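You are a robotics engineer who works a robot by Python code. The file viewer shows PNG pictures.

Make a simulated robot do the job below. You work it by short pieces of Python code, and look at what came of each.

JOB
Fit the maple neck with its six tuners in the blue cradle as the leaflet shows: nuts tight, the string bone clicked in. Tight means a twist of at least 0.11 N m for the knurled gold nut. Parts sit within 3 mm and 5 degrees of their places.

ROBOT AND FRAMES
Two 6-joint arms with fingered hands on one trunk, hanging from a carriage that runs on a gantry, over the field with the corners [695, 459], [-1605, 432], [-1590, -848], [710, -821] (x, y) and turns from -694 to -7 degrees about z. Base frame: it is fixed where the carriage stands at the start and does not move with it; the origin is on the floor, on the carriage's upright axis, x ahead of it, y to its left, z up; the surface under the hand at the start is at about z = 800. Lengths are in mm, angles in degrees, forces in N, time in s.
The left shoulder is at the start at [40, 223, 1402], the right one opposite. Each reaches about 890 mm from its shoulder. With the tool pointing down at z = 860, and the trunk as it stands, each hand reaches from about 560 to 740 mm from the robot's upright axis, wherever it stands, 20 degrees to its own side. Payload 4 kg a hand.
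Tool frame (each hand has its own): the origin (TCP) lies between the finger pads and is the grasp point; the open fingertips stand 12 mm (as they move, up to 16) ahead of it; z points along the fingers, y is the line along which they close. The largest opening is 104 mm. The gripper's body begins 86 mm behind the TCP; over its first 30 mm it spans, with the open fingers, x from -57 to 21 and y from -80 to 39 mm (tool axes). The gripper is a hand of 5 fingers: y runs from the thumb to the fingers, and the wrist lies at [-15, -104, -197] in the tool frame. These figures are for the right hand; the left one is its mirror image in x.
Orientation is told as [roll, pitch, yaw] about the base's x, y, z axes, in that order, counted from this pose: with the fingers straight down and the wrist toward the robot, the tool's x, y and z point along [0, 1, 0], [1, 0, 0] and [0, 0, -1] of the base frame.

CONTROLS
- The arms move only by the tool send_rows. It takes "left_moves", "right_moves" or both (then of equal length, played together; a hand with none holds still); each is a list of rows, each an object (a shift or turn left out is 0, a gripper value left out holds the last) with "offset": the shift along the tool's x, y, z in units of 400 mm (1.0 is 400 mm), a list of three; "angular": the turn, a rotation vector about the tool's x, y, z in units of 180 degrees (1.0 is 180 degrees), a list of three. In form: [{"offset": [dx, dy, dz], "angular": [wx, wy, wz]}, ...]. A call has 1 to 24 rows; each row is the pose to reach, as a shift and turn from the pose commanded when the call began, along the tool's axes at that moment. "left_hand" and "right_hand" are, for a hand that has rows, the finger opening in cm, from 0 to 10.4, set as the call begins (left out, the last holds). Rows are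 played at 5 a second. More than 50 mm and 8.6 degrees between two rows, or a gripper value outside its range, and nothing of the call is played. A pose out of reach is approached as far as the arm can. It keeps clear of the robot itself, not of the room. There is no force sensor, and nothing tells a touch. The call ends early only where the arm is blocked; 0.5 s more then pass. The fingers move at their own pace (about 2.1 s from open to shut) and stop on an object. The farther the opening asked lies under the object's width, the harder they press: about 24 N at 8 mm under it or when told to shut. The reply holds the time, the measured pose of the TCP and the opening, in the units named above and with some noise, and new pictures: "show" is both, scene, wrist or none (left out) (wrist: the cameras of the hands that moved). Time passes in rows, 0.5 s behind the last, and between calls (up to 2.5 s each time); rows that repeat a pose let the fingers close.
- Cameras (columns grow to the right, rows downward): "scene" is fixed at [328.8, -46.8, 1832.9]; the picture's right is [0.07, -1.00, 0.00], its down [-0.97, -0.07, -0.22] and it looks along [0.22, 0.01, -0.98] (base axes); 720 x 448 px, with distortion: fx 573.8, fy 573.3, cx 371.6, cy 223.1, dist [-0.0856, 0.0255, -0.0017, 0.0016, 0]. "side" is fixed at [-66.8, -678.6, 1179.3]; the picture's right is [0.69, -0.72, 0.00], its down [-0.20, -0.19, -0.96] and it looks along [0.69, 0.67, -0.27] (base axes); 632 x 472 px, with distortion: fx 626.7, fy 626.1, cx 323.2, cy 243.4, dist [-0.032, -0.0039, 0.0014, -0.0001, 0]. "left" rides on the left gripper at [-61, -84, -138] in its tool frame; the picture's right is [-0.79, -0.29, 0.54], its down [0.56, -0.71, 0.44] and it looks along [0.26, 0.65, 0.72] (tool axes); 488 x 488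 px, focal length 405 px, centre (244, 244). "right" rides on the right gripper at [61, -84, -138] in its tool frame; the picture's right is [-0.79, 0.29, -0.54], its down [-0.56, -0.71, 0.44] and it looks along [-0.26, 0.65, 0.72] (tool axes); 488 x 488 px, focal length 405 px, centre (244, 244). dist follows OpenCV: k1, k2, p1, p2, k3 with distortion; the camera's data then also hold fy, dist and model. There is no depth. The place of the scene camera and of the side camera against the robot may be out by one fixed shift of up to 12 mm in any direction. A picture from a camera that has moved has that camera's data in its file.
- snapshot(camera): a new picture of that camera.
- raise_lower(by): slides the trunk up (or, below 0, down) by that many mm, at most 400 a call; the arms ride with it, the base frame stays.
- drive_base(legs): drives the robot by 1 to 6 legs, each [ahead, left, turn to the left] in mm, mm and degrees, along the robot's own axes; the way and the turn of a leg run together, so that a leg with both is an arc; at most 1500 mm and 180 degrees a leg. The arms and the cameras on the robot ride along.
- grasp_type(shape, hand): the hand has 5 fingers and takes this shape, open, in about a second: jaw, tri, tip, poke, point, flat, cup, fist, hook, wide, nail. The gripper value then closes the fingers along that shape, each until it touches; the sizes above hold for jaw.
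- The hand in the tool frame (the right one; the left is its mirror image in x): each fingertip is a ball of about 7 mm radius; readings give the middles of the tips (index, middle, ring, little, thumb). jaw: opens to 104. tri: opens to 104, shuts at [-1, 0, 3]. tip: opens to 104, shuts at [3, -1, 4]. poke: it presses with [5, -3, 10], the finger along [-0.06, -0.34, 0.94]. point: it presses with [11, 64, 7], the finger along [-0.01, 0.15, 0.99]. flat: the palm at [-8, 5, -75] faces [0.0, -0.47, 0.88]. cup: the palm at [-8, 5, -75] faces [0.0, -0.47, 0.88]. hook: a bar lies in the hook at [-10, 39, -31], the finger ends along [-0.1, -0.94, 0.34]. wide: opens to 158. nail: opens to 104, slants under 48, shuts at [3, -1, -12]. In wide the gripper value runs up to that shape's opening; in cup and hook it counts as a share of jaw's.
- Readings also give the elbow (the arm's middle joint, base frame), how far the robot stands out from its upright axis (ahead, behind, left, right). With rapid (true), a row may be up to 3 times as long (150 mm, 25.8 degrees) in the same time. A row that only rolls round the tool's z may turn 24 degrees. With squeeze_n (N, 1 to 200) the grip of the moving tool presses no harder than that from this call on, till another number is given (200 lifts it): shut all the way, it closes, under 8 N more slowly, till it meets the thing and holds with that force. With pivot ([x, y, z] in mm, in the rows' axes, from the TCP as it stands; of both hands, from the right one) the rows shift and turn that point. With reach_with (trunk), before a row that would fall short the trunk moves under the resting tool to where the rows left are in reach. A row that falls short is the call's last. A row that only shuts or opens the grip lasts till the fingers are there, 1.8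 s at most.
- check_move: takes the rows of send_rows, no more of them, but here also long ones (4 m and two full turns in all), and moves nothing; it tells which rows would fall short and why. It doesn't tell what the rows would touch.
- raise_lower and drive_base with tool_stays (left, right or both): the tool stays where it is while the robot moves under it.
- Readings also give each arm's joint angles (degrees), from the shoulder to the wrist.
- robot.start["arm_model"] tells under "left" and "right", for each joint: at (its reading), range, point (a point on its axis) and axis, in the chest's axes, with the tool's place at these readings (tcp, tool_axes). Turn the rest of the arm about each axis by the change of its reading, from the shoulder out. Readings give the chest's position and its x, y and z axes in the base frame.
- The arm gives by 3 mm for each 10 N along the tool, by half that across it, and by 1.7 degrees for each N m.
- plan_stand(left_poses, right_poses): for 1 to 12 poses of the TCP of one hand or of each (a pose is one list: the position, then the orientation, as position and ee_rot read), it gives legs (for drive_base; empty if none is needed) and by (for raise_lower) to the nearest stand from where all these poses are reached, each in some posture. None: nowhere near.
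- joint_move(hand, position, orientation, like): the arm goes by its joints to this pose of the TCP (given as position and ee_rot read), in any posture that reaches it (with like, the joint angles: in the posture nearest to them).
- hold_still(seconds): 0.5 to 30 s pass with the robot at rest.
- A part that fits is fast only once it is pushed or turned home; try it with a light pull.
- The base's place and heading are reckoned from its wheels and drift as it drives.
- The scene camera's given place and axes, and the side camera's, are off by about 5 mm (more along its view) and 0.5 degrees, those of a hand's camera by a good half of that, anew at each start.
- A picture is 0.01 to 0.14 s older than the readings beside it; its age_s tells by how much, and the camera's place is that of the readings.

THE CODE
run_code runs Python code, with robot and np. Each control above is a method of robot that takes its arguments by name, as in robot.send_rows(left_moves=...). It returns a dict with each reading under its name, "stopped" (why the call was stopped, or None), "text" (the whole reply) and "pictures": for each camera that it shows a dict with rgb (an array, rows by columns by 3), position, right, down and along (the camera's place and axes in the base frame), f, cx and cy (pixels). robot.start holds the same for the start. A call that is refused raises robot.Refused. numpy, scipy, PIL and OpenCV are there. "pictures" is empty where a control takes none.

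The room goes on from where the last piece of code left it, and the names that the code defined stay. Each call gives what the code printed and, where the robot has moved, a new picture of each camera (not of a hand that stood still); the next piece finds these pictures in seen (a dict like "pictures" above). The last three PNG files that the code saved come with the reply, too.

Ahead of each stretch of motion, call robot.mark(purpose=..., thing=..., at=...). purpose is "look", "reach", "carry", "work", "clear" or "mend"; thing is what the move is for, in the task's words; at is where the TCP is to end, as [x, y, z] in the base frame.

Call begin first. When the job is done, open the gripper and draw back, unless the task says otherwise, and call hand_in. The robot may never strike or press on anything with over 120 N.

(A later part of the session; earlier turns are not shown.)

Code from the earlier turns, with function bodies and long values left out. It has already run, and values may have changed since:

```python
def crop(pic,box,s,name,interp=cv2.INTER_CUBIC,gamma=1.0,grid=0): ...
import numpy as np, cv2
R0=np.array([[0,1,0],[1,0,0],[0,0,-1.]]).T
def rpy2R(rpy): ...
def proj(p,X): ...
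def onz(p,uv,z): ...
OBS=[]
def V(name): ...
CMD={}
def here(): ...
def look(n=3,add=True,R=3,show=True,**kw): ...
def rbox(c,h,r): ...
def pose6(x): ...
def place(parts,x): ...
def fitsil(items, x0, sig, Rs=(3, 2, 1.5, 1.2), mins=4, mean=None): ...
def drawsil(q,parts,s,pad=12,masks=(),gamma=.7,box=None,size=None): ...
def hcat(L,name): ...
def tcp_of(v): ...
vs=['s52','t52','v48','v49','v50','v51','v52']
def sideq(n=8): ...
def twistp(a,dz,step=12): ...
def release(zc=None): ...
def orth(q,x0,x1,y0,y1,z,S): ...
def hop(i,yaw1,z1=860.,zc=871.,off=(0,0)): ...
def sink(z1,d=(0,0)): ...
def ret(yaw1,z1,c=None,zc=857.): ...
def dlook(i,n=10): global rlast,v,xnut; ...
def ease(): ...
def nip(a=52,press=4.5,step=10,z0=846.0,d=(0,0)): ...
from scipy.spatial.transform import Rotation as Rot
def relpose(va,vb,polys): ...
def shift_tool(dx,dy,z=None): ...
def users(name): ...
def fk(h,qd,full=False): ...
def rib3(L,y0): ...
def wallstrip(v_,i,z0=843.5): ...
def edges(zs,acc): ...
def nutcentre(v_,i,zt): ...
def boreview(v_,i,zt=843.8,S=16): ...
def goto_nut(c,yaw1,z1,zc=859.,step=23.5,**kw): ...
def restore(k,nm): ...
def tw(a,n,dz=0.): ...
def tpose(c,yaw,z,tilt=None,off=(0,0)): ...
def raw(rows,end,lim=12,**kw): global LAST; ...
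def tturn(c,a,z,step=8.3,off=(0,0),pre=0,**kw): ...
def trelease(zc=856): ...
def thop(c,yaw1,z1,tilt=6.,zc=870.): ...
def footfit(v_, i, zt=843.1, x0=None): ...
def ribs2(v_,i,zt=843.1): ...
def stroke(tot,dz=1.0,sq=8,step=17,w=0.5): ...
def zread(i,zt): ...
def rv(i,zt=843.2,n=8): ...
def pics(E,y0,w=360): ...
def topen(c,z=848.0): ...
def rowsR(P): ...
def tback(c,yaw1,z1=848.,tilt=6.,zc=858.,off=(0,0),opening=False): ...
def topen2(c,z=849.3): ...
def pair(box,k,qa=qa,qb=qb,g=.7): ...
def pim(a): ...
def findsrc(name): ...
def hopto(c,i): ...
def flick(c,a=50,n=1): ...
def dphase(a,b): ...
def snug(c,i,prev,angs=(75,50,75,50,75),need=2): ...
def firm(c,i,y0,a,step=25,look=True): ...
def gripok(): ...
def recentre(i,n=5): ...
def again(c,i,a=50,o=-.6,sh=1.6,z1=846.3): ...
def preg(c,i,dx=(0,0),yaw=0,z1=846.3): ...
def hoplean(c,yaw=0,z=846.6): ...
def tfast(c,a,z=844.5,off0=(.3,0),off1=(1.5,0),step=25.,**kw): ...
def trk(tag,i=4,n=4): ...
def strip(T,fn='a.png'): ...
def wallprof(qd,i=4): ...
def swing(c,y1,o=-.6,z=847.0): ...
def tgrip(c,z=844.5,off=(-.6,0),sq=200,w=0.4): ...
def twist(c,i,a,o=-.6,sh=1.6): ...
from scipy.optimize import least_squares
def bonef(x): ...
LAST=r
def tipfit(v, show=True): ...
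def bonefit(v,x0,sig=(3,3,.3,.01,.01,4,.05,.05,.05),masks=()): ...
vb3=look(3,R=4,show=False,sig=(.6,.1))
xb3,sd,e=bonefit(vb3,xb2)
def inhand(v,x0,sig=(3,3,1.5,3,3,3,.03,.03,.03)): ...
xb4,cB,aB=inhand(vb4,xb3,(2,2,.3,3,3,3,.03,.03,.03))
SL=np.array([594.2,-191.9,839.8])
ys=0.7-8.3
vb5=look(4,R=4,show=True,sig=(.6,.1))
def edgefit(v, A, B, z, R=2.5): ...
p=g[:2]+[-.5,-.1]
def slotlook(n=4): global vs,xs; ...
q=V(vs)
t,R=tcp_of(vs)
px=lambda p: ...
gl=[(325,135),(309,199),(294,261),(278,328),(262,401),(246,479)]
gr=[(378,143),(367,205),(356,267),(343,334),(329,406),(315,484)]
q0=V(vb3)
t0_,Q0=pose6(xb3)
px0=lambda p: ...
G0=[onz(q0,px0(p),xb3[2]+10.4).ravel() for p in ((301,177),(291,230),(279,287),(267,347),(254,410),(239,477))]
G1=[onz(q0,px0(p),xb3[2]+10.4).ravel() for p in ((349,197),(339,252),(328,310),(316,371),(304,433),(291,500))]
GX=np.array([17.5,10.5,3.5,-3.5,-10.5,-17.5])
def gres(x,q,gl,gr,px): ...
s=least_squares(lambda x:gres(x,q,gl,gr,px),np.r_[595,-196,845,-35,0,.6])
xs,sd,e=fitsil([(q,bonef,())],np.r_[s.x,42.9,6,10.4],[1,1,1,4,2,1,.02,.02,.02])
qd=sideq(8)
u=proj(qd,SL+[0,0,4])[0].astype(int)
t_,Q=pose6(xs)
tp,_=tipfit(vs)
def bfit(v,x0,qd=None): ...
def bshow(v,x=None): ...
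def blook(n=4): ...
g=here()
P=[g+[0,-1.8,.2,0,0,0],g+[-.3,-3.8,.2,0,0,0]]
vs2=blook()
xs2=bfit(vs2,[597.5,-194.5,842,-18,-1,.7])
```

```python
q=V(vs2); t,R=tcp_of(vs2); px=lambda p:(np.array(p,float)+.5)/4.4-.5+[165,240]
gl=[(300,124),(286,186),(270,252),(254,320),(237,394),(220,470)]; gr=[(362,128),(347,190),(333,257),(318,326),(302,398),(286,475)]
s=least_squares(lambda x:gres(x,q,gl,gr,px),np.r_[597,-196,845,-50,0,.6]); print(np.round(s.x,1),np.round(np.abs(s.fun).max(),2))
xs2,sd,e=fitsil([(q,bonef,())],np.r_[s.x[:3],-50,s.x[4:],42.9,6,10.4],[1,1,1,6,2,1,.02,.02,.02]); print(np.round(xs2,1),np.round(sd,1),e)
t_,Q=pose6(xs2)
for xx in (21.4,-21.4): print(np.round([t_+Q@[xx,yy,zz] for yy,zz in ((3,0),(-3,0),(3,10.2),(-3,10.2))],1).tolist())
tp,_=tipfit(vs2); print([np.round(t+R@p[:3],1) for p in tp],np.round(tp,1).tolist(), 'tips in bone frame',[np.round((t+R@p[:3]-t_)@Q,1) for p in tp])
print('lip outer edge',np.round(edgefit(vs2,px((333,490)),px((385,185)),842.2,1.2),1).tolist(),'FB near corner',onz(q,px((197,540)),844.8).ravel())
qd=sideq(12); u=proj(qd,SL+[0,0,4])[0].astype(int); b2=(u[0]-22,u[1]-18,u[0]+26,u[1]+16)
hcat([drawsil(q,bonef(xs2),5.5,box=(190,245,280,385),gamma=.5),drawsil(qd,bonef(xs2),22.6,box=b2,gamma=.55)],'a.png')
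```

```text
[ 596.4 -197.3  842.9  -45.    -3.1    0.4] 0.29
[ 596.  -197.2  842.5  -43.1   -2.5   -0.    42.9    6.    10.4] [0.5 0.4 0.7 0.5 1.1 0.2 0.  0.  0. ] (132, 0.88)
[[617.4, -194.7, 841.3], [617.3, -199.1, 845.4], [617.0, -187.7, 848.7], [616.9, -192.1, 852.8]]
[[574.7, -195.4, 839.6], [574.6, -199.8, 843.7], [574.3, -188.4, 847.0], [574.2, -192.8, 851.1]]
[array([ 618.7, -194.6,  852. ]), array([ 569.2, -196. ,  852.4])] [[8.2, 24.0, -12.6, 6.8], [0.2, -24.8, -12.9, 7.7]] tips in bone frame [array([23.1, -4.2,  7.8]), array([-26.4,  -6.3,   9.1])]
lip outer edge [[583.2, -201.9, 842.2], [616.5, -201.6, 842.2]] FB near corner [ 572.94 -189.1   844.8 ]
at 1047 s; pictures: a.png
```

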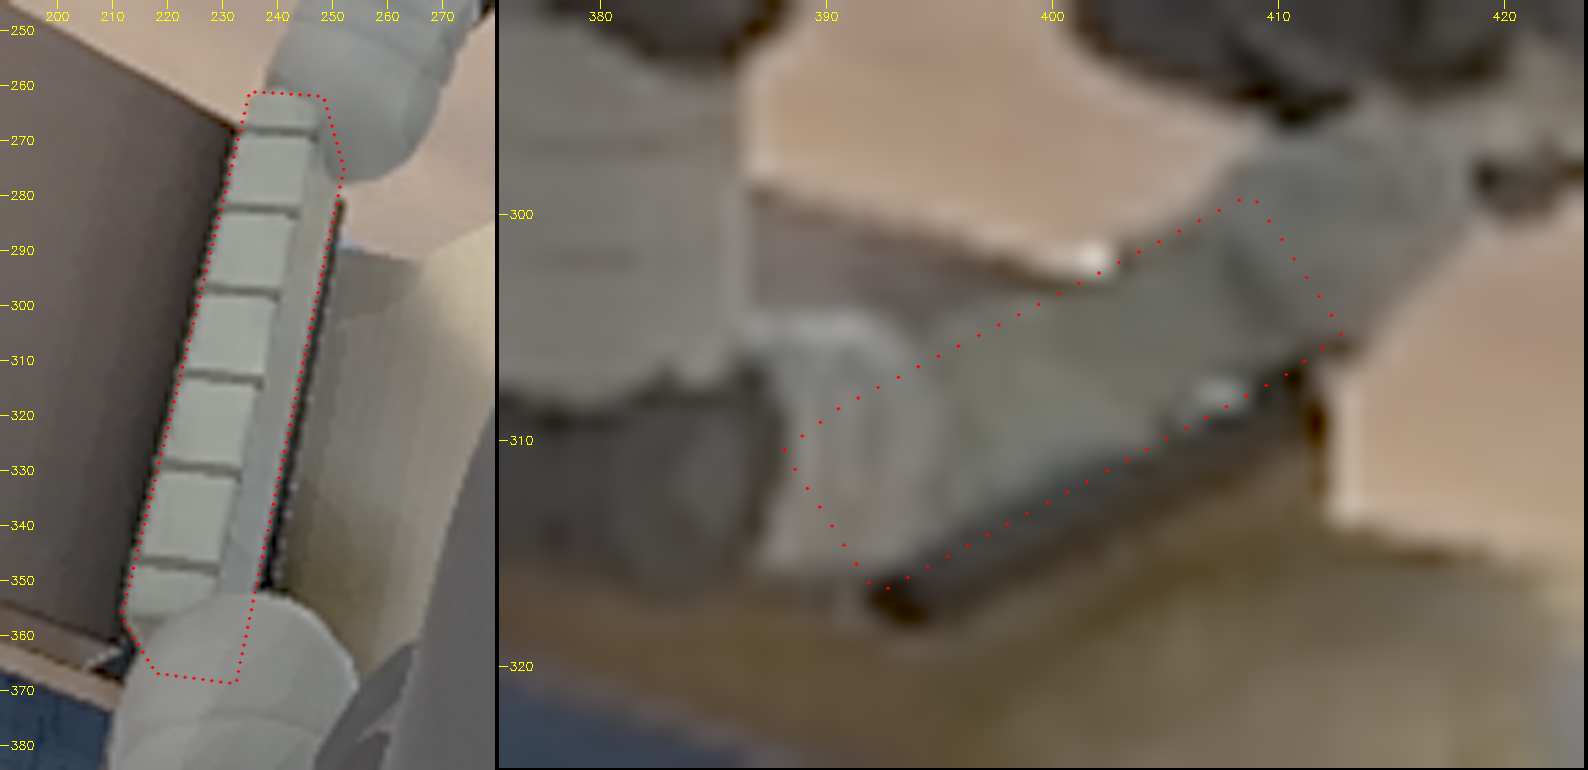

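```python
robot.mark(purpose='mend',thing='string bone',at=[594,-197,856])
g=here(); P=[g,g,g+[0,0,.5,0,0,0],g+[0,.5,4,0,0,0],g+[0,1.5,10,0,0,0],g+[0,2.5,16,0,0,0]]; raw(rowsR(P),P[-1],right_hand=4.8)
vs3=blook(5); q=V(vs3); qd=sideq(8); u=proj(qd,SL+[0,0,4])[0].astype(int); b2=(u[0]-22,u[1]-18,u[0]+26,u[1]+16)
hcat([crop(q,(170,255,270,395),5.5,None,gamma=.55),crop(qd,b2,22.6,None,gamma=.6)],'a.png')
```

```text
t1049.7 yaw -7 z 855.4 err(tool) [-1.7  0.7 -0.6] [-0.2  0.2 -0.3] w 48.3 tips [[8.7, 30.5, -12.1], [-10.2, -3.4, -47.2], [-0.5, -31.5, -13.5]] tip z [866.9, 902.0, 868.3]
v266 tcp [ 593.4 -197.6  853.6]
at 1050 s; pictures: scene, right, side, a.png
```

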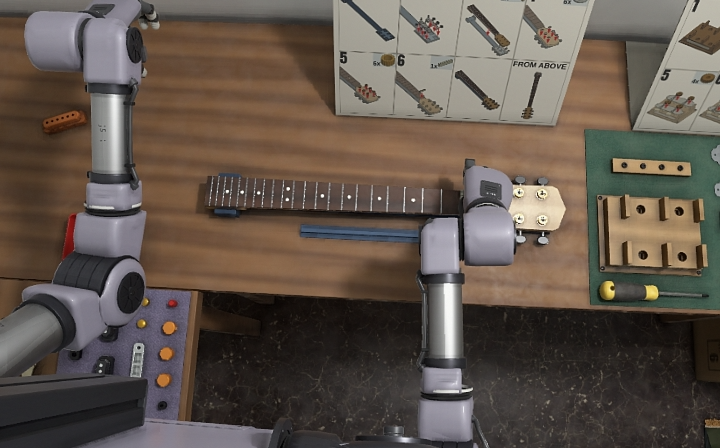

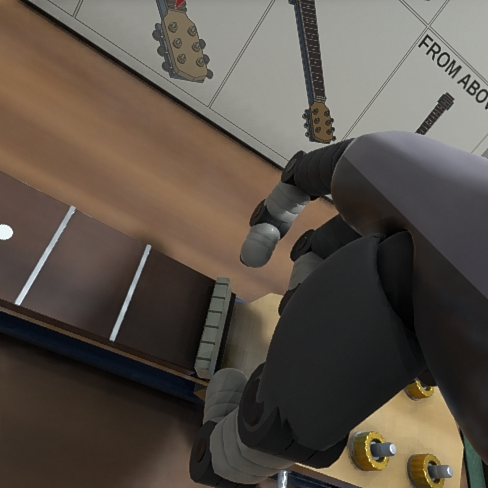

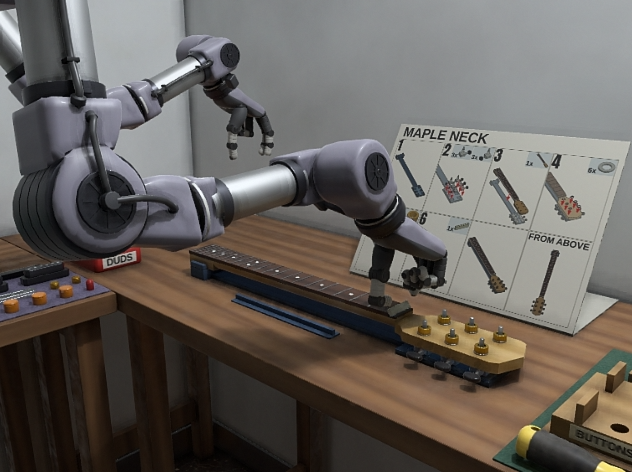

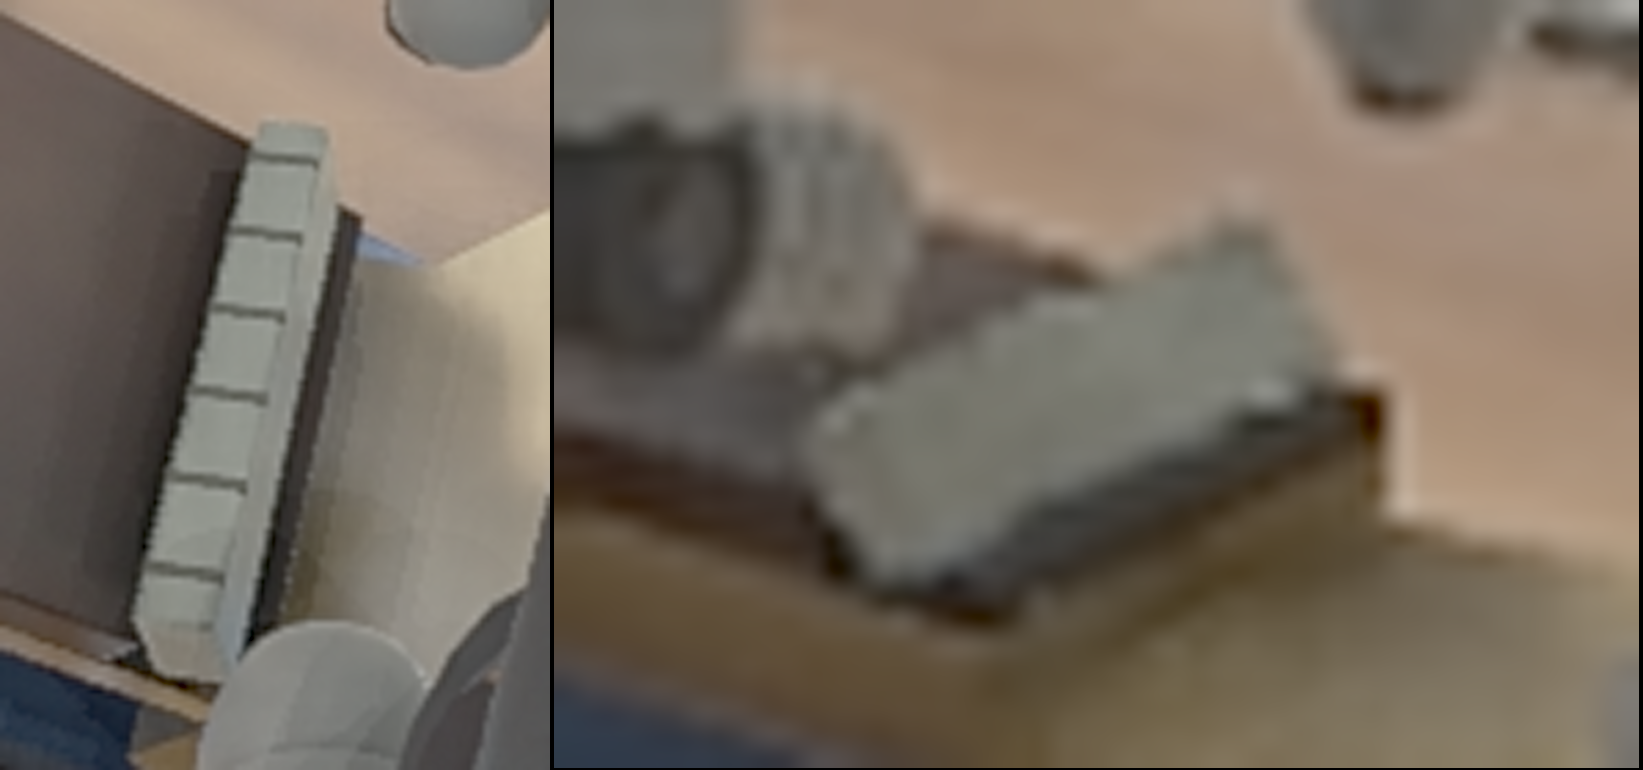

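```python
q=V(vs3); px=lambda p:(np.array(p,float)+.5)/5.5-.5+[170,255]
gl=[(250,155),(232,231),(213,309),(193,392),(172,477),(149,566)]; gr=[(319,160),(302,236),(285,316),(266,399),(246,486),(225,577)]
s=least_squares(lambda x:gres(x,q,gl,gr,px),np.r_[596,-196,842,-43,0,.6]); print(np.round(s.x,1),np.round(np.abs(s.fun).max(),2))
xs3,sd,e=fitsil([(q,bonef,())],np.r_[s.x,42.9,6,10.4],[1,1,1,6,2,1,.02,.02,.02]); print(np.round(xs3,1),np.round(sd,1),e)
xs3b,sd,e=fitsil([(q,bonef,()),(qd,bonef,())],xs3,[1,1,1,6,2,1,.02,.02,.02],Rs=(1.5,1.2)); print(np.round(xs3b,1),np.round(sd,1),e)
for x in (xs3,xs3b):
    t_,Q=pose6(x)
    for xx in (21.4,-21.4): print(np.round([t_+Q@[xx,yy,zz] for yy,zz in ((3,0),(-3,0),(3,10.2),(-3,10.2))],1).tolist())
print('lip outer edge',np.round(edgefit(vs3,px((283,610)),px((360,220)),842.2,1.2),1).tolist(),'FB near corner',onz(q,px((133,641)),844.8).ravel())
print('sides',np.round(edgefit(vs3,px((0,17)),px((245,142)),844.8,1.5),1).tolist(),np.round(edgefit(vs3,px((0,587)),px((133,641)),844.8,1.2),1).tolist())
def slotf(x): return place([rbox([0,20,2.5],[21.5,20,2.5],.1),rbox([0,-7.3-2,1.25],[21.5,2,1.25],.1)],x)
xsl=np.array([594.5,-189,839.8,0,0,.7]); both=lambda: slotf(xsl)+bonef(xs3b)
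hcat([drawsil(q,both(),5.5,box=(170,255,270,395),gamma=.5),drawsil(qd,both(),22.6,box=b2,gamma=.55)],'a.png')
```

```text
[ 597.4 -196.9  838.5  -43.3   -5.9    1.3] 0.14
[ 595.9 -195.9  838.8  -39.1   -5.7    1.2   42.9    6.    10.4] [0.3 0.3 0.6 0.4 1.5 0.2 0.  0.  0. ] (154, 0.87)
[ 595.9 -196.   838.5  -39.2   -5.1    1.2   42.9    6.    10.4] [0.2 0.1 0.3 0.4 0.9 0.2 0.  0.  0. ] (193, 0.77)
[[617.2, -192.5, 838.6], [617.2, -197.1, 842.4], [616.3, -186.1, 846.4], [616.2, -190.7, 850.2]]
[[574.6, -194.6, 835.2], [574.5, -199.2, 839.0], [573.7, -188.2, 843.1], [573.6, -192.8, 846.9]]
[[617.3, -192.7, 838.1], [617.2, -197.4, 841.9], [616.4, -186.3, 845.9], [616.4, -190.9, 849.7]]
[[574.6, -194.6, 835.1], [574.6, -199.3, 838.9], [573.8, -188.2, 843.0], [573.7, -192.9, 846.7]]
lip outer edge [[580.1, -200.1, 842.2], [615.0, -199.7, 842.2]] FB near corner [ 572.55 -187.88  844.8 ]
sides [[615.6, -163.0, 844.8], [615.4, -186.2, 844.8]] [[572.6, -177.0, 844.8], [572.1, -187.8, 844.8]]
at 1050 s; pictures: a.png
```

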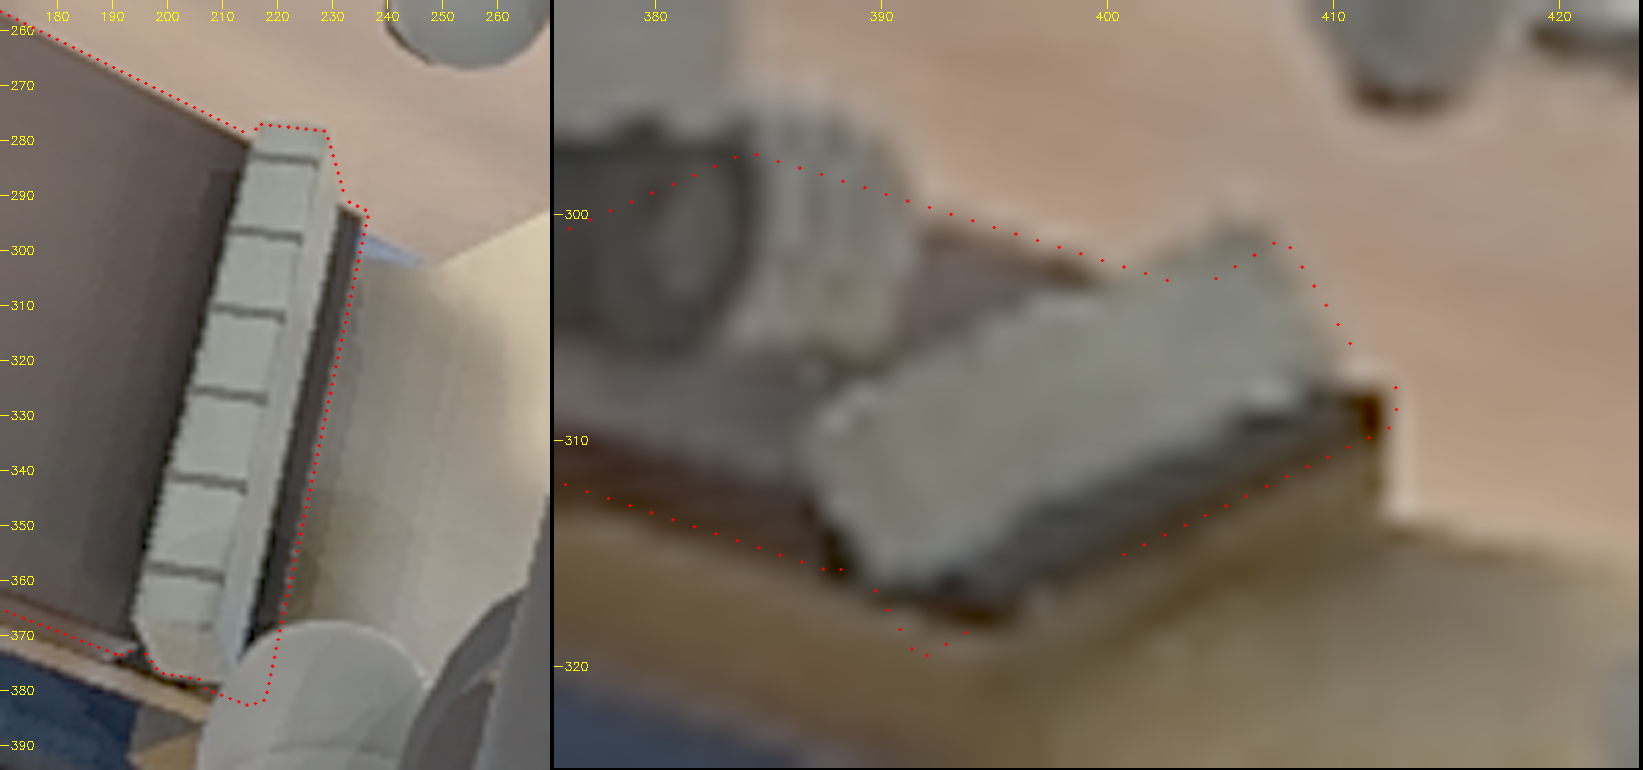

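```python
for n in ['raw','hold','rowsR','blook','bshow','bfit','bonef','gres','tipfit','edgefit','sideq','crop','tcp_of','V','proj','onz','here','pose6','rpy2R','tcpfor','intool']:
    try:
        print(findsrc(n))
    except Exception as e:
        print(n,'ERR',e)
print(CMD if 'CMD' in globals() else None)
```

```text
[(189, "def raw(rows,end,**kw):\n    global LAST\n    r=robot.send_rows(right_moves=rows,**kw); LAST=r; setcmd(end[:3],end[3:])\n    e=toW(r['right_position'])-CMD['p']; ey=(r['right_ee_rot'][2]-CMD['rpy'][2]+180)%360-180; T=r['right_fingertips']\n    print('t%.1f'%r['clock'],'yaw',round(end[5]),'z',round(end[2],1),'err',np.round(e,1),np.round([r['right_ee_rot'][0],r['right_ee_rot'][1],ey],1),'w',r['right_gripper_width'],'tips',[T[k] for k in (0,1,4)])\n    if r['stopped'] or np.abs(e).max()>8 or abs(ey)>4: print(r['text']); raise RuntimeError('stopped or short')\n    return r\n"), (238, "def raw(rows,end,lim=12,**kw):\n    global LAST\n    r=robot.send_rows(right_moves=rows,**kw); LAST=r; setcmd(end[:3],end[3:])\n    e=toW(r['right_position'])-CMD['p']; er=np.array(r['right_ee_rot'])-CMD['rpy']; er[2]=(er[2]+180)%360-180; T=r['right_fingertips']; R=rpy2R(CMD['rpy'])\n    print('t%.1f'%r['clock'],'yaw',round(end[5]),'z',round(end[2],1),'err(tool)',np.round(R.T@e*[1,1,-1],1),np.round(er,1),'w',r['right_gripper_width'],'tips',[T[k] for k in (0,1,4)],'tip z',[round(float((toW(r['right_position'])+R@np.array(T[k]))[2]),1) for k in (0,1,4)])\n    if r['stopped'] or np.abs(e).max()>lim or abs(er[2])>4: print(r['text']); raise RuntimeError('stopped or short')\n    return r\n")]
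[(197, "def hold(n=2,**kw): \n    g=here(); return raw([{'offset':[0,0,0]}]*n,g,**kw)\n")]
[(238, "def rowsR(P):\n    g=here(); R=rpy2R(g[3:]); return [{'offset':[float(a) for a in R.T@(w[:3]-g[:3])/400],'angular':[float(a) for a in Rot.from_matrix(R.T@rpy2R(w[3:])).as_rotvec()/np.pi]} for w in P]\n"), (258, "def rowsR(P):\n    g=here(); R=rpy2R(g[3:]); out=[]; prev=np.zeros(3)\n    for w in P:\n        rv_=Rot.from_matrix(R.T@rpy2R(w[3:])).as_rotvec(); a=np.linalg.norm(rv_)\n        if a>1e-6:\n            alt=rv_*(1-2*np.pi/a)\n            if np.linalg.norm(alt-prev)<np.linalg.norm(rv_-prev): rv_=alt\n        prev=rv_; out.append({'offset':[float(x_) for x_ in R.T@(w[:3]-g[:3])/400],'angular':[float(x_) for x_ in rv_/np.pi]})\n    return out\n")]
[]
[]
[]
[]
[]
[]
[]
[(126, "def sideq(n=8):\n    q=fixed('side',n); q['cy']=q['cy']-.55; return q\n")]
[(1, "def crop(pic,box,s,name):\n    rgb=pic['rgb'] if isinstance(pic,dict) else pic\n    x0,y0,x1,y1=box\n    im=Image.fromarray(np.asarray(rgb).astype(np.uint8)).crop(box).resize((int((x1-x0)*s),int((y1-y0)*s)),Image.BICUBIC)\n    im.save(name); return im\n"), (2, "def crop(pic,box,s,name,interp=cv2.INTER_CUBIC,gamma=1.0,grid=0):\n    rgb=pic['rgb'] if isinstance(pic,dict) else pic\n    x0,y0,x1,y1=box\n    a=np.asarray(rgb,dtype=np.float32)[y0:y1,x0:x1]\n    a=cv2.resize(a,None,fx=s,fy=s,interpolation=interp)\n    a=255*(np.clip(a,0,255)/255)**gamma\n    a=np.ascontiguousarray(a.astype(np.uint8))\n    if grid:\n        for x in range((x0//grid+1)*grid,x1,grid):\n            X=int((x-x0+.5)*s); cv2.line(a,(X,0),(X,8),(255,255,0),1); cv2.putText(a,str(x),(X-12,20),0,0.4,(255,255,0),1)\n        for y in range((y0//grid+1)*grid,y1,grid):\n            Y=int((y-y0+.5)*s); cv2.line(a,(0,Y),(8,Y),(255,255,0),1); cv2.putText(a,str(y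),(10,Y+4),0,0.4,(255,255,0),1)\n    if name: Image.fromarray(a).save(name)\n    return a\n")]
[(107, "def tcp_of(v):\n    q=V(v); d=PAR['cam_right']; Rc=MR@Rot.from_rotvec(np.radians(d[3:])).as_matrix(); tc=MT+MR@d[:3]\n    R=camR(q)@Rc.T; return q['position']-R@tc,R\n")]
[(16, 'def V(name): return corr(VIEWS[name],name=name)\n')]
[(4, "def proj(p,X):\n    X=np.atleast_2d(np.asarray(X,float)); c=(X-p['position'])@camR(p)\n    x=c[:,0]/c[:,2]; y=c[:,1]/c[:,2]\n    if 'dist' in p:\n        k1,k2,p1,p2,k3=p['dist']; r2=x*x+y*y; f=1+k1*r2+k2*r2*r2+k3*r2**3\n        x,y=x*f+2*p1*x*y+p2*(r2+2*x*x), y*f+p1*(r2+2*y*y)+2*p2*x*y\n    return np.stack([p['f']*x+p['cx'],p.get('fy',p['f'])*y+p['cy']],1)\n")]
[(4, "def onz(p,uv,z):\n    d=ray(p,uv); t=(z-p['position'][2])/d[:,2]\n    return p['position']+d*t[:,None]\n")]
[(18, "def here(): return np.r_[CMD['p'],CMD['rpy']]\n")]
[(22, 'def pose6(x): return np.array(x[:3]),Rot.from_rotvec(np.radians([x[3],x[4],0])).as_matrix()@Rz(x[5])\n')]
[(4, "def rpy2R(rpy): return Rot.from_euler('xyz',rpy,degrees=True).as_matrix()@R0\n")]
[(18, 'def tcpfor(p,yaw,off):\n    # TCP place so that the tool point `off` is at p\n    return np.array(p,float)-rpy2R([0,0,yaw])@np.array(off,float)\n')]
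[(40, "def intool(v,X):\n    # by the hand camera: place of a world point in the tool frame\n    q=V(v); d=PAR['cam_right']; Rc=MR@Rot.from_rotvec(np.radians(d[3:])).as_matrix(); tc=MT+MR@d[:3]\n    return tc+Rc@(camR(q).T@(np.array(X,float)-q['position']))\n")]
{'p': array([ 593.55, -197.46,  855.4 ]), 'rpy': array([ 0. ,  0. , -7.4])}
at 1050 s; pictures: none, as the robot has not moved
```

```python
v=blook(6); bshow(v); q=V(v); crop(q,(0,0,488,488),2,'c.png',gamma=.7)
print(LAST['text'])
print(q['position'],q['along'])
```

```text
v267 tcp [ 593.4 -197.6  853.6]
clock: 1049.7
left_position: [784.0, 350.2, 995.9]
left_ee_rot: [-0.1, 0.1, 0.9]
left_gripper_width: 70.2
left_shape: tri
left_fingertips: [[-8.8, 42.0, 4.1], [10.3, 41.5, 2.8], [25.5, -7.4, -55.8], [42.0, -9.8, -62.6], [0.5, -43.8, 3.4]]
left_joint angles: [25.5, -11.6, 0.0, 88.1, -12.2, -76.6, 1.1]
left_elbow: [385.5, 311.3, 1094.3]
right_position: [595.0, -199.0, 854.8]
right_ee_rot: [-0.2, 0.2, -7.7]
right_gripper_width: 48.3
right_shape: nail
right_fingertips: [[8.7, 30.5, -12.1], [-10.2, -3.4, -47.2], [-25.9, -6.8, -56.3], [-41.4, -9.6, -61.7], [-0.5, -31.5, -13.5]]
right_joint angles: [-11.3, 13.9, 0.0, 105.1, 5.4, -57.3, 13.4]
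right_elbow: [175.5, -146.6, 1055.3]
right joints allow a turn about the tool's z of: [130.0, -130.0]
trunk travel left (down, up): [-561.0, 239.0]
robot x, y, heading: [172.3, 154.6, -0.1]
stands out: [683.0, 94.0, 289.0, 419.0]
chest position: [171.8, 156.6, 1387.5]
chest axes: [[1.0, 0.0012, 0.0], [-0.0012, 1.0, 0.0], [0.0, 0.0, 1.0]]
[ 518.   -125.73  992.94] [ 0.61 -0.34 -0.72]
at 1050 s; pictures: a.png, c.png
```

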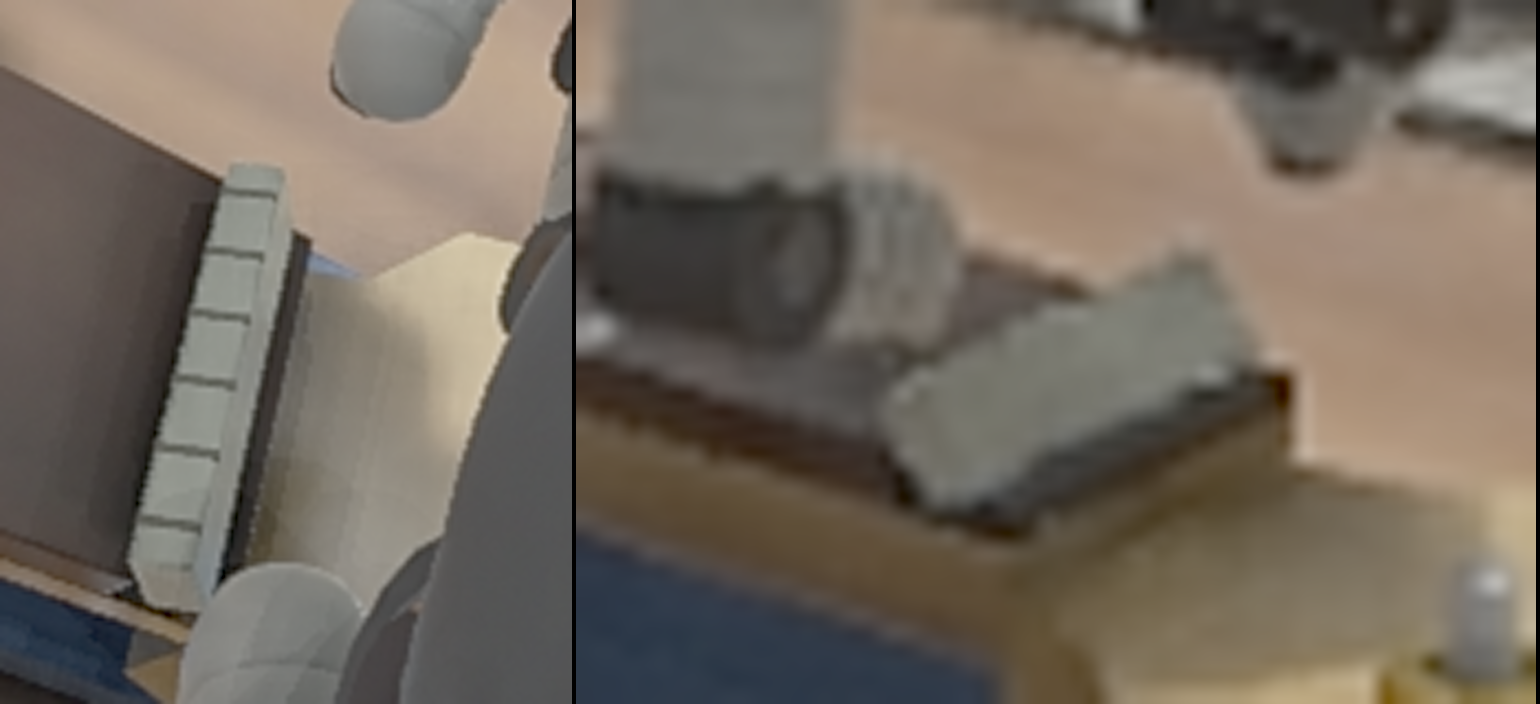

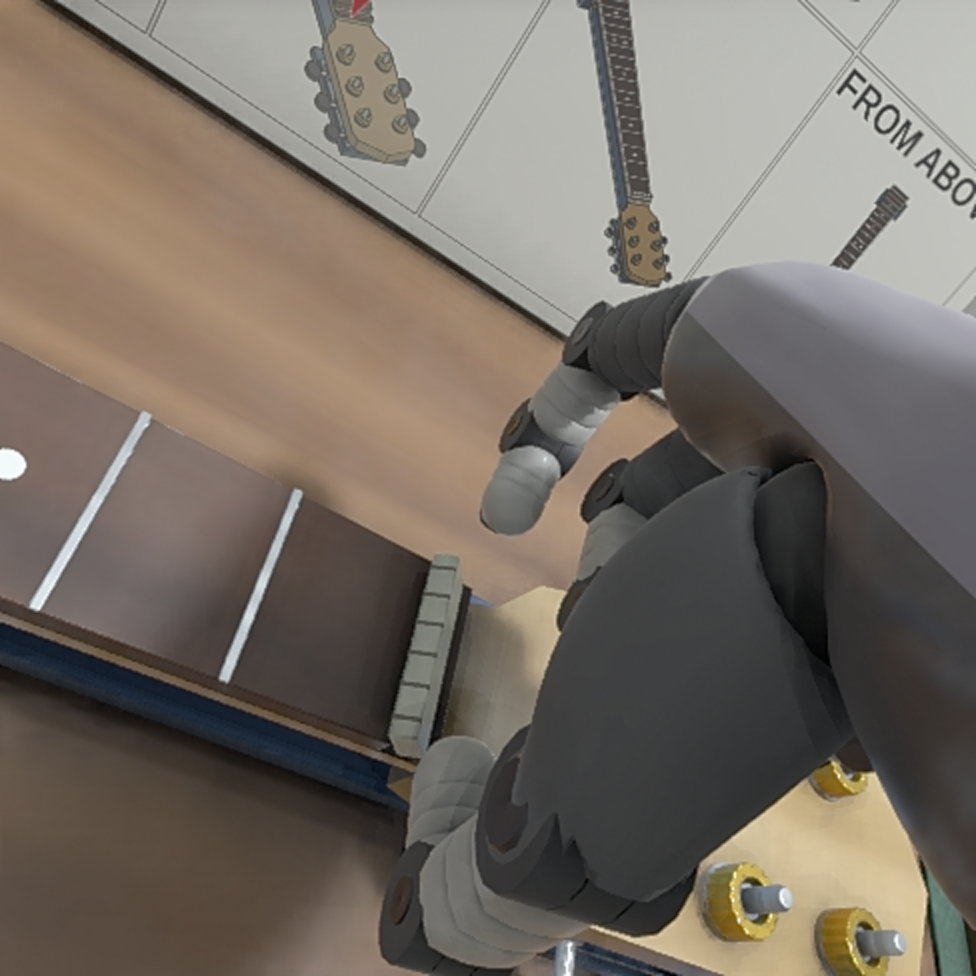

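```python
v0=v; q=V(v0)
px=lambda p:[p[0]/4.4+165-.5,p[1]/4.4+240-.5]
gl=[(223,192),(208,250),(193,314),(177,378),(160,448),(140,518)]; gr=[(278,194),(263,255),(250,319),(235,384),(219,452),(200,524)]
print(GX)
def phys(k):  # x, y of foot middle, z, roll, yaw
    return np.r_[k[0],k[1],k[2],k[3],0,k[4]]
s=least_squares(lambda k:np.r_[gres(phys(k),q,gl,gr,px),(k[2]-841.7)*5],[594.3,-195,841.7,-40,.7]); print(np.round(s.x,1),np.round(np.std(s.fun),2))
x,sd,e=fitsil([(q,bonef,())],np.r_[phys(s.x),42.9,6,10.3],[2,2,.1,6,.3,2,.02,.02,.02]); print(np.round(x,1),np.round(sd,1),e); xb0=x
bshow(v0,x)
def handR(roll,yaw0=-7.4,ax=.7,pitch=0):
    a=np.array([np.cos(np.radians(ax)),np.sin(np.radians(ax)),0]); return Rot.from_rotvec(np.radians(roll)*a).as_matrix()@rpy2R([0,pitch,yaw0])
def rpyof(R): return Rot.from_matrix(R@R0.T).as_euler('xyz',degrees=True)
def pose_at(p,R,off): return np.r_[np.array(p,float)-R@np.array(off,float),rpyof(R)]
g=pose_at([594.3,-190,847.2],handR(-40),[4.5,0,3]); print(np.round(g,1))
print(robot.check_move(right_moves=rowsR([g]))['text'][:700])
print(findsrc('fitsil')[-1][1])
```

```text
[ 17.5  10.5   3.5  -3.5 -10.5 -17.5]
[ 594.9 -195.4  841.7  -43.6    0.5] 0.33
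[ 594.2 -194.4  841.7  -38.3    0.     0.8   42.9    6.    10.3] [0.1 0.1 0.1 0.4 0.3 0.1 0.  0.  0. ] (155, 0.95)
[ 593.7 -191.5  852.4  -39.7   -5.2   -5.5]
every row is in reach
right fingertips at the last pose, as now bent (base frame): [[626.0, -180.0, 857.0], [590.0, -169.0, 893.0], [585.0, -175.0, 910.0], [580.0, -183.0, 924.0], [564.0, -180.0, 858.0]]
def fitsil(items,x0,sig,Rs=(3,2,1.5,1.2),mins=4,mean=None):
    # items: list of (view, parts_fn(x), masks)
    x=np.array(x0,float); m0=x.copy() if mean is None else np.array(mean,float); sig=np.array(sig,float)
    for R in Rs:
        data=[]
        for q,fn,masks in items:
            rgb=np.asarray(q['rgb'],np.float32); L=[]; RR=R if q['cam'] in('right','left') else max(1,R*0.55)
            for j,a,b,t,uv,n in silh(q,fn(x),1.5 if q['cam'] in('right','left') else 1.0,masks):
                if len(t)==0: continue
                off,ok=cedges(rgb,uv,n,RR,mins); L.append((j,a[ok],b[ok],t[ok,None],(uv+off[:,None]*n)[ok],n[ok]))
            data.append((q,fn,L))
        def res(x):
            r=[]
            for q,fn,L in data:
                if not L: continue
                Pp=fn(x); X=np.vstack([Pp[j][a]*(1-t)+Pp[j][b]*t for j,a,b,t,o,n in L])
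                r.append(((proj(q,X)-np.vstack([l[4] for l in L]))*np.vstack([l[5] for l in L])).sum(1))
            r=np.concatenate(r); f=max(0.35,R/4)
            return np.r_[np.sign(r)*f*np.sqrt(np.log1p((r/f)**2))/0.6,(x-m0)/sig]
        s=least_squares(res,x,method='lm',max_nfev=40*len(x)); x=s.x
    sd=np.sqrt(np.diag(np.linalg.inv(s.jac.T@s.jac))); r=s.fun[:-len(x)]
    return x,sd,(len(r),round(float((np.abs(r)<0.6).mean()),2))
at 1050 s; pictures: scene, side, a.png, b.png
```

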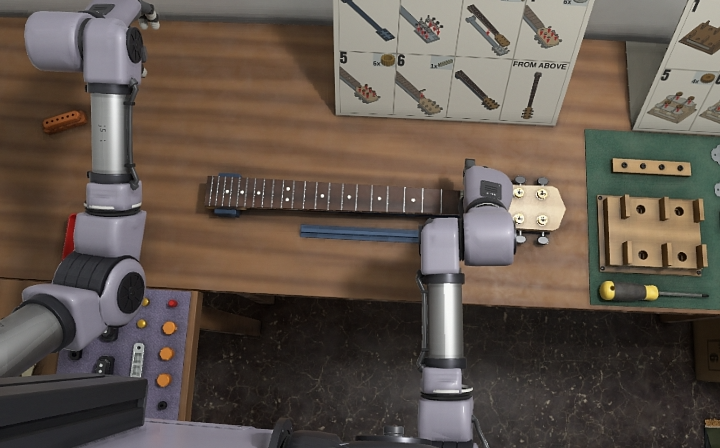

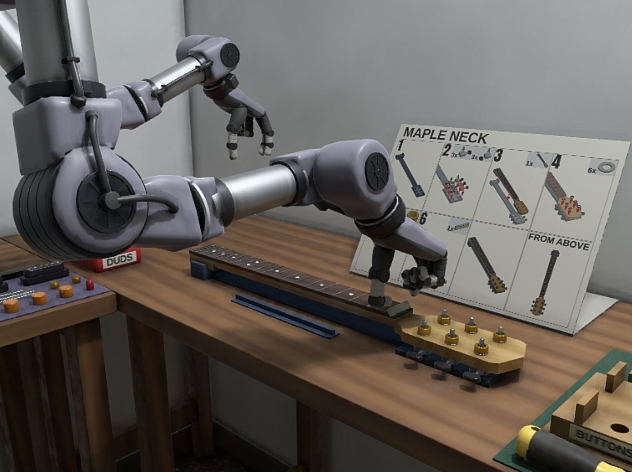

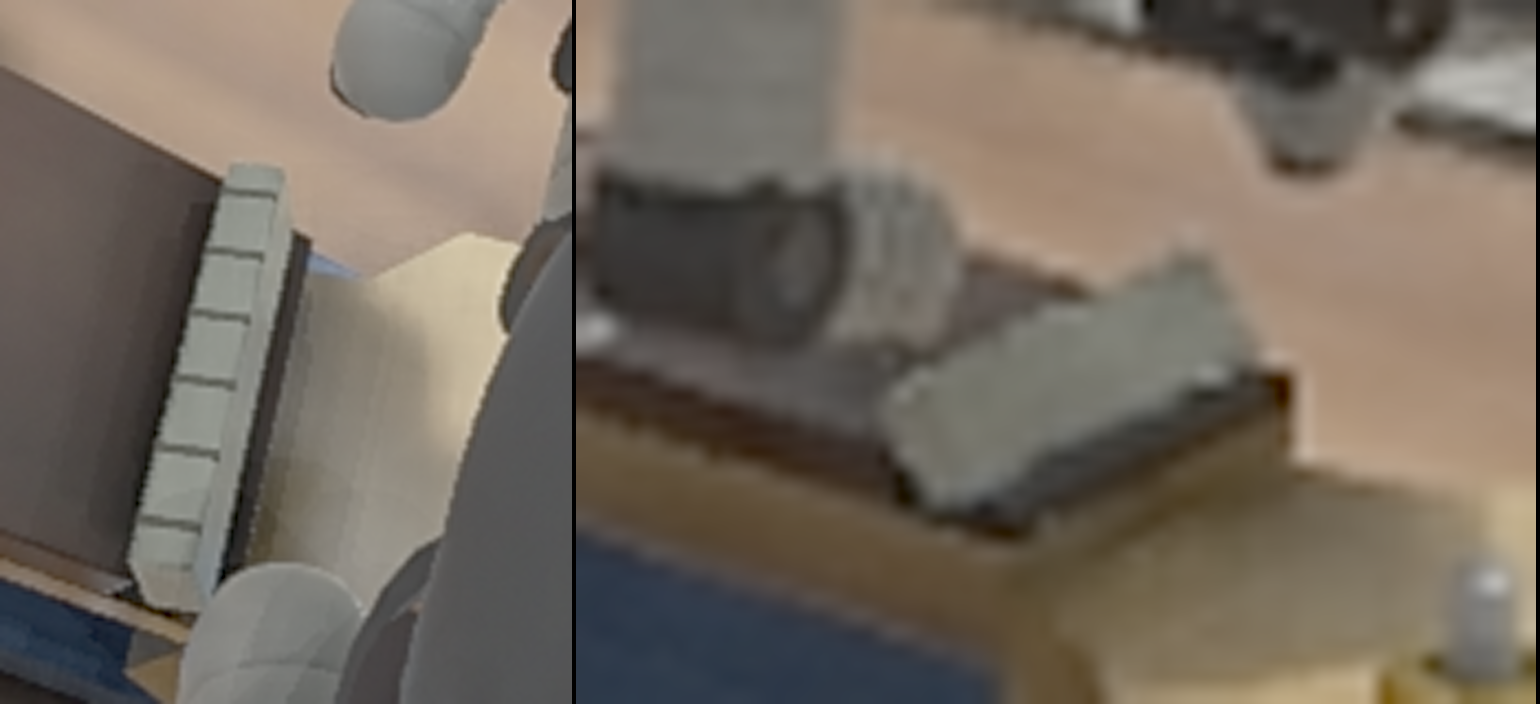

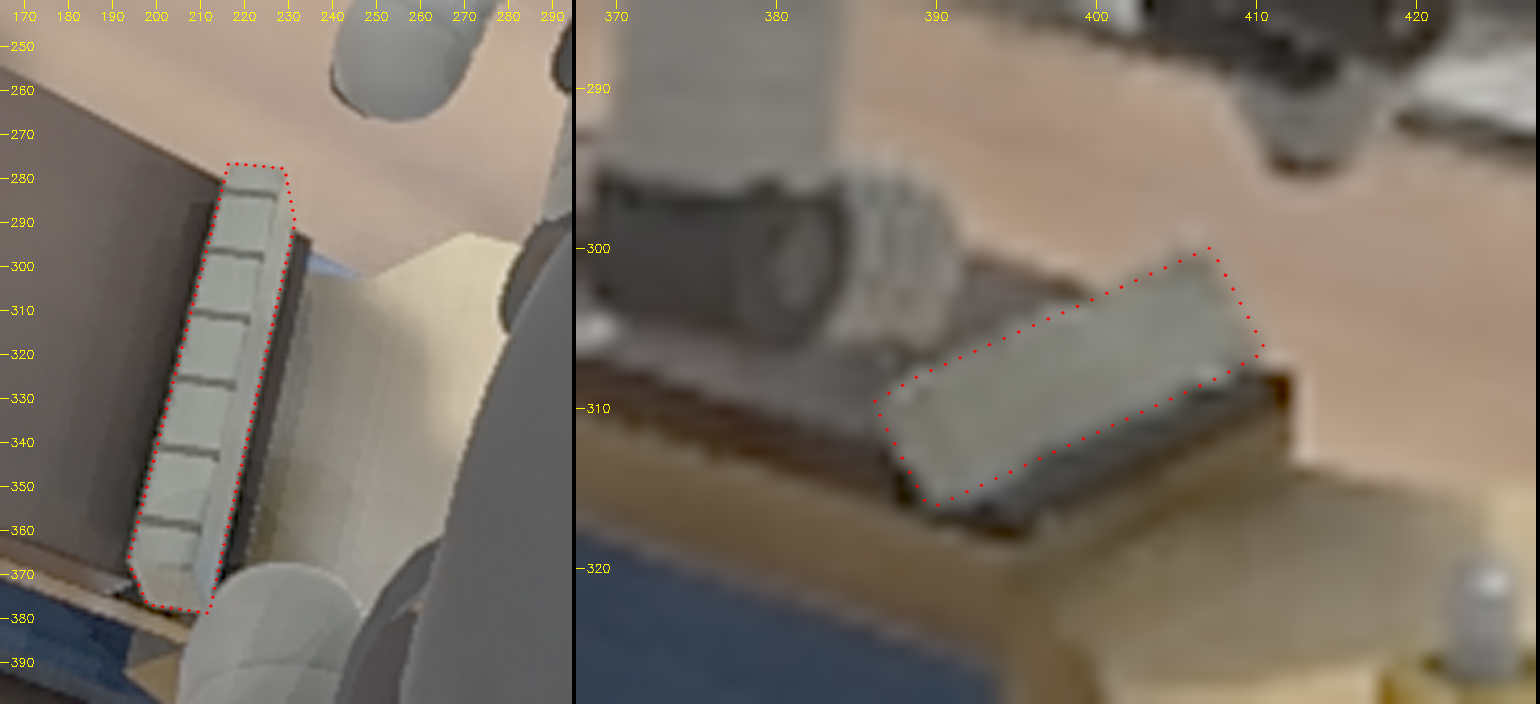

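```python
t_,Q=pose6(xb0); PP=t_+Q@[0,0,7.0]; print(PP)
offT=np.array([4.5,0,3.])
g=pose_at(PP,handR(-38),offT)
robot.mark(purpose='mend',thing='string bone',at=[float(a) for a in g[:3]])
LAST=robot.grasp_type(shape='tip',hand='right'); print(LAST['right_fingertips'],LAST['right_position'],LAST['right_gripper_width'])
p0=here()[:3]+rpy2R(here()[3:])@offT
P=[pose_at(p0+(PP+[0,0,1.5]-p0)*s_,handR(-38*s_),offT) for s_ in (.14,.34,.56,.76,.92,1)]
r=raw(rowsR(P),P[-1],right_hand=5.4)
v1=blook(4); bshow(v1,xb0)
```

```text
[ 594.17 -190.11  847.22]
[[11.2, 57.3, 2.6], [-10.2, -3.4, -47.2], [-25.9, -6.8, -56.3], [-41.4, -9.6, -61.7], [-0.2, -57.9, 1.8]] [595.1, -199.1, 854.7] 94.7
t1052.3 yaw -6 z 853.8 err(tool) [ 1.5  0.1 -1.5] [-0.2  0.1  0.1] w 54.3 tips [[8.8, 33.3, 4.0], [-10.2, -3.4, -47.2], [-0.9, -35.0, 2.8]] tip z [846.1, 894.8, 847.0]
v268 tcp [ 592.5 -191.9  852.3]
at 1052 s; pictures: scene, right, side, a.png, b.png
```

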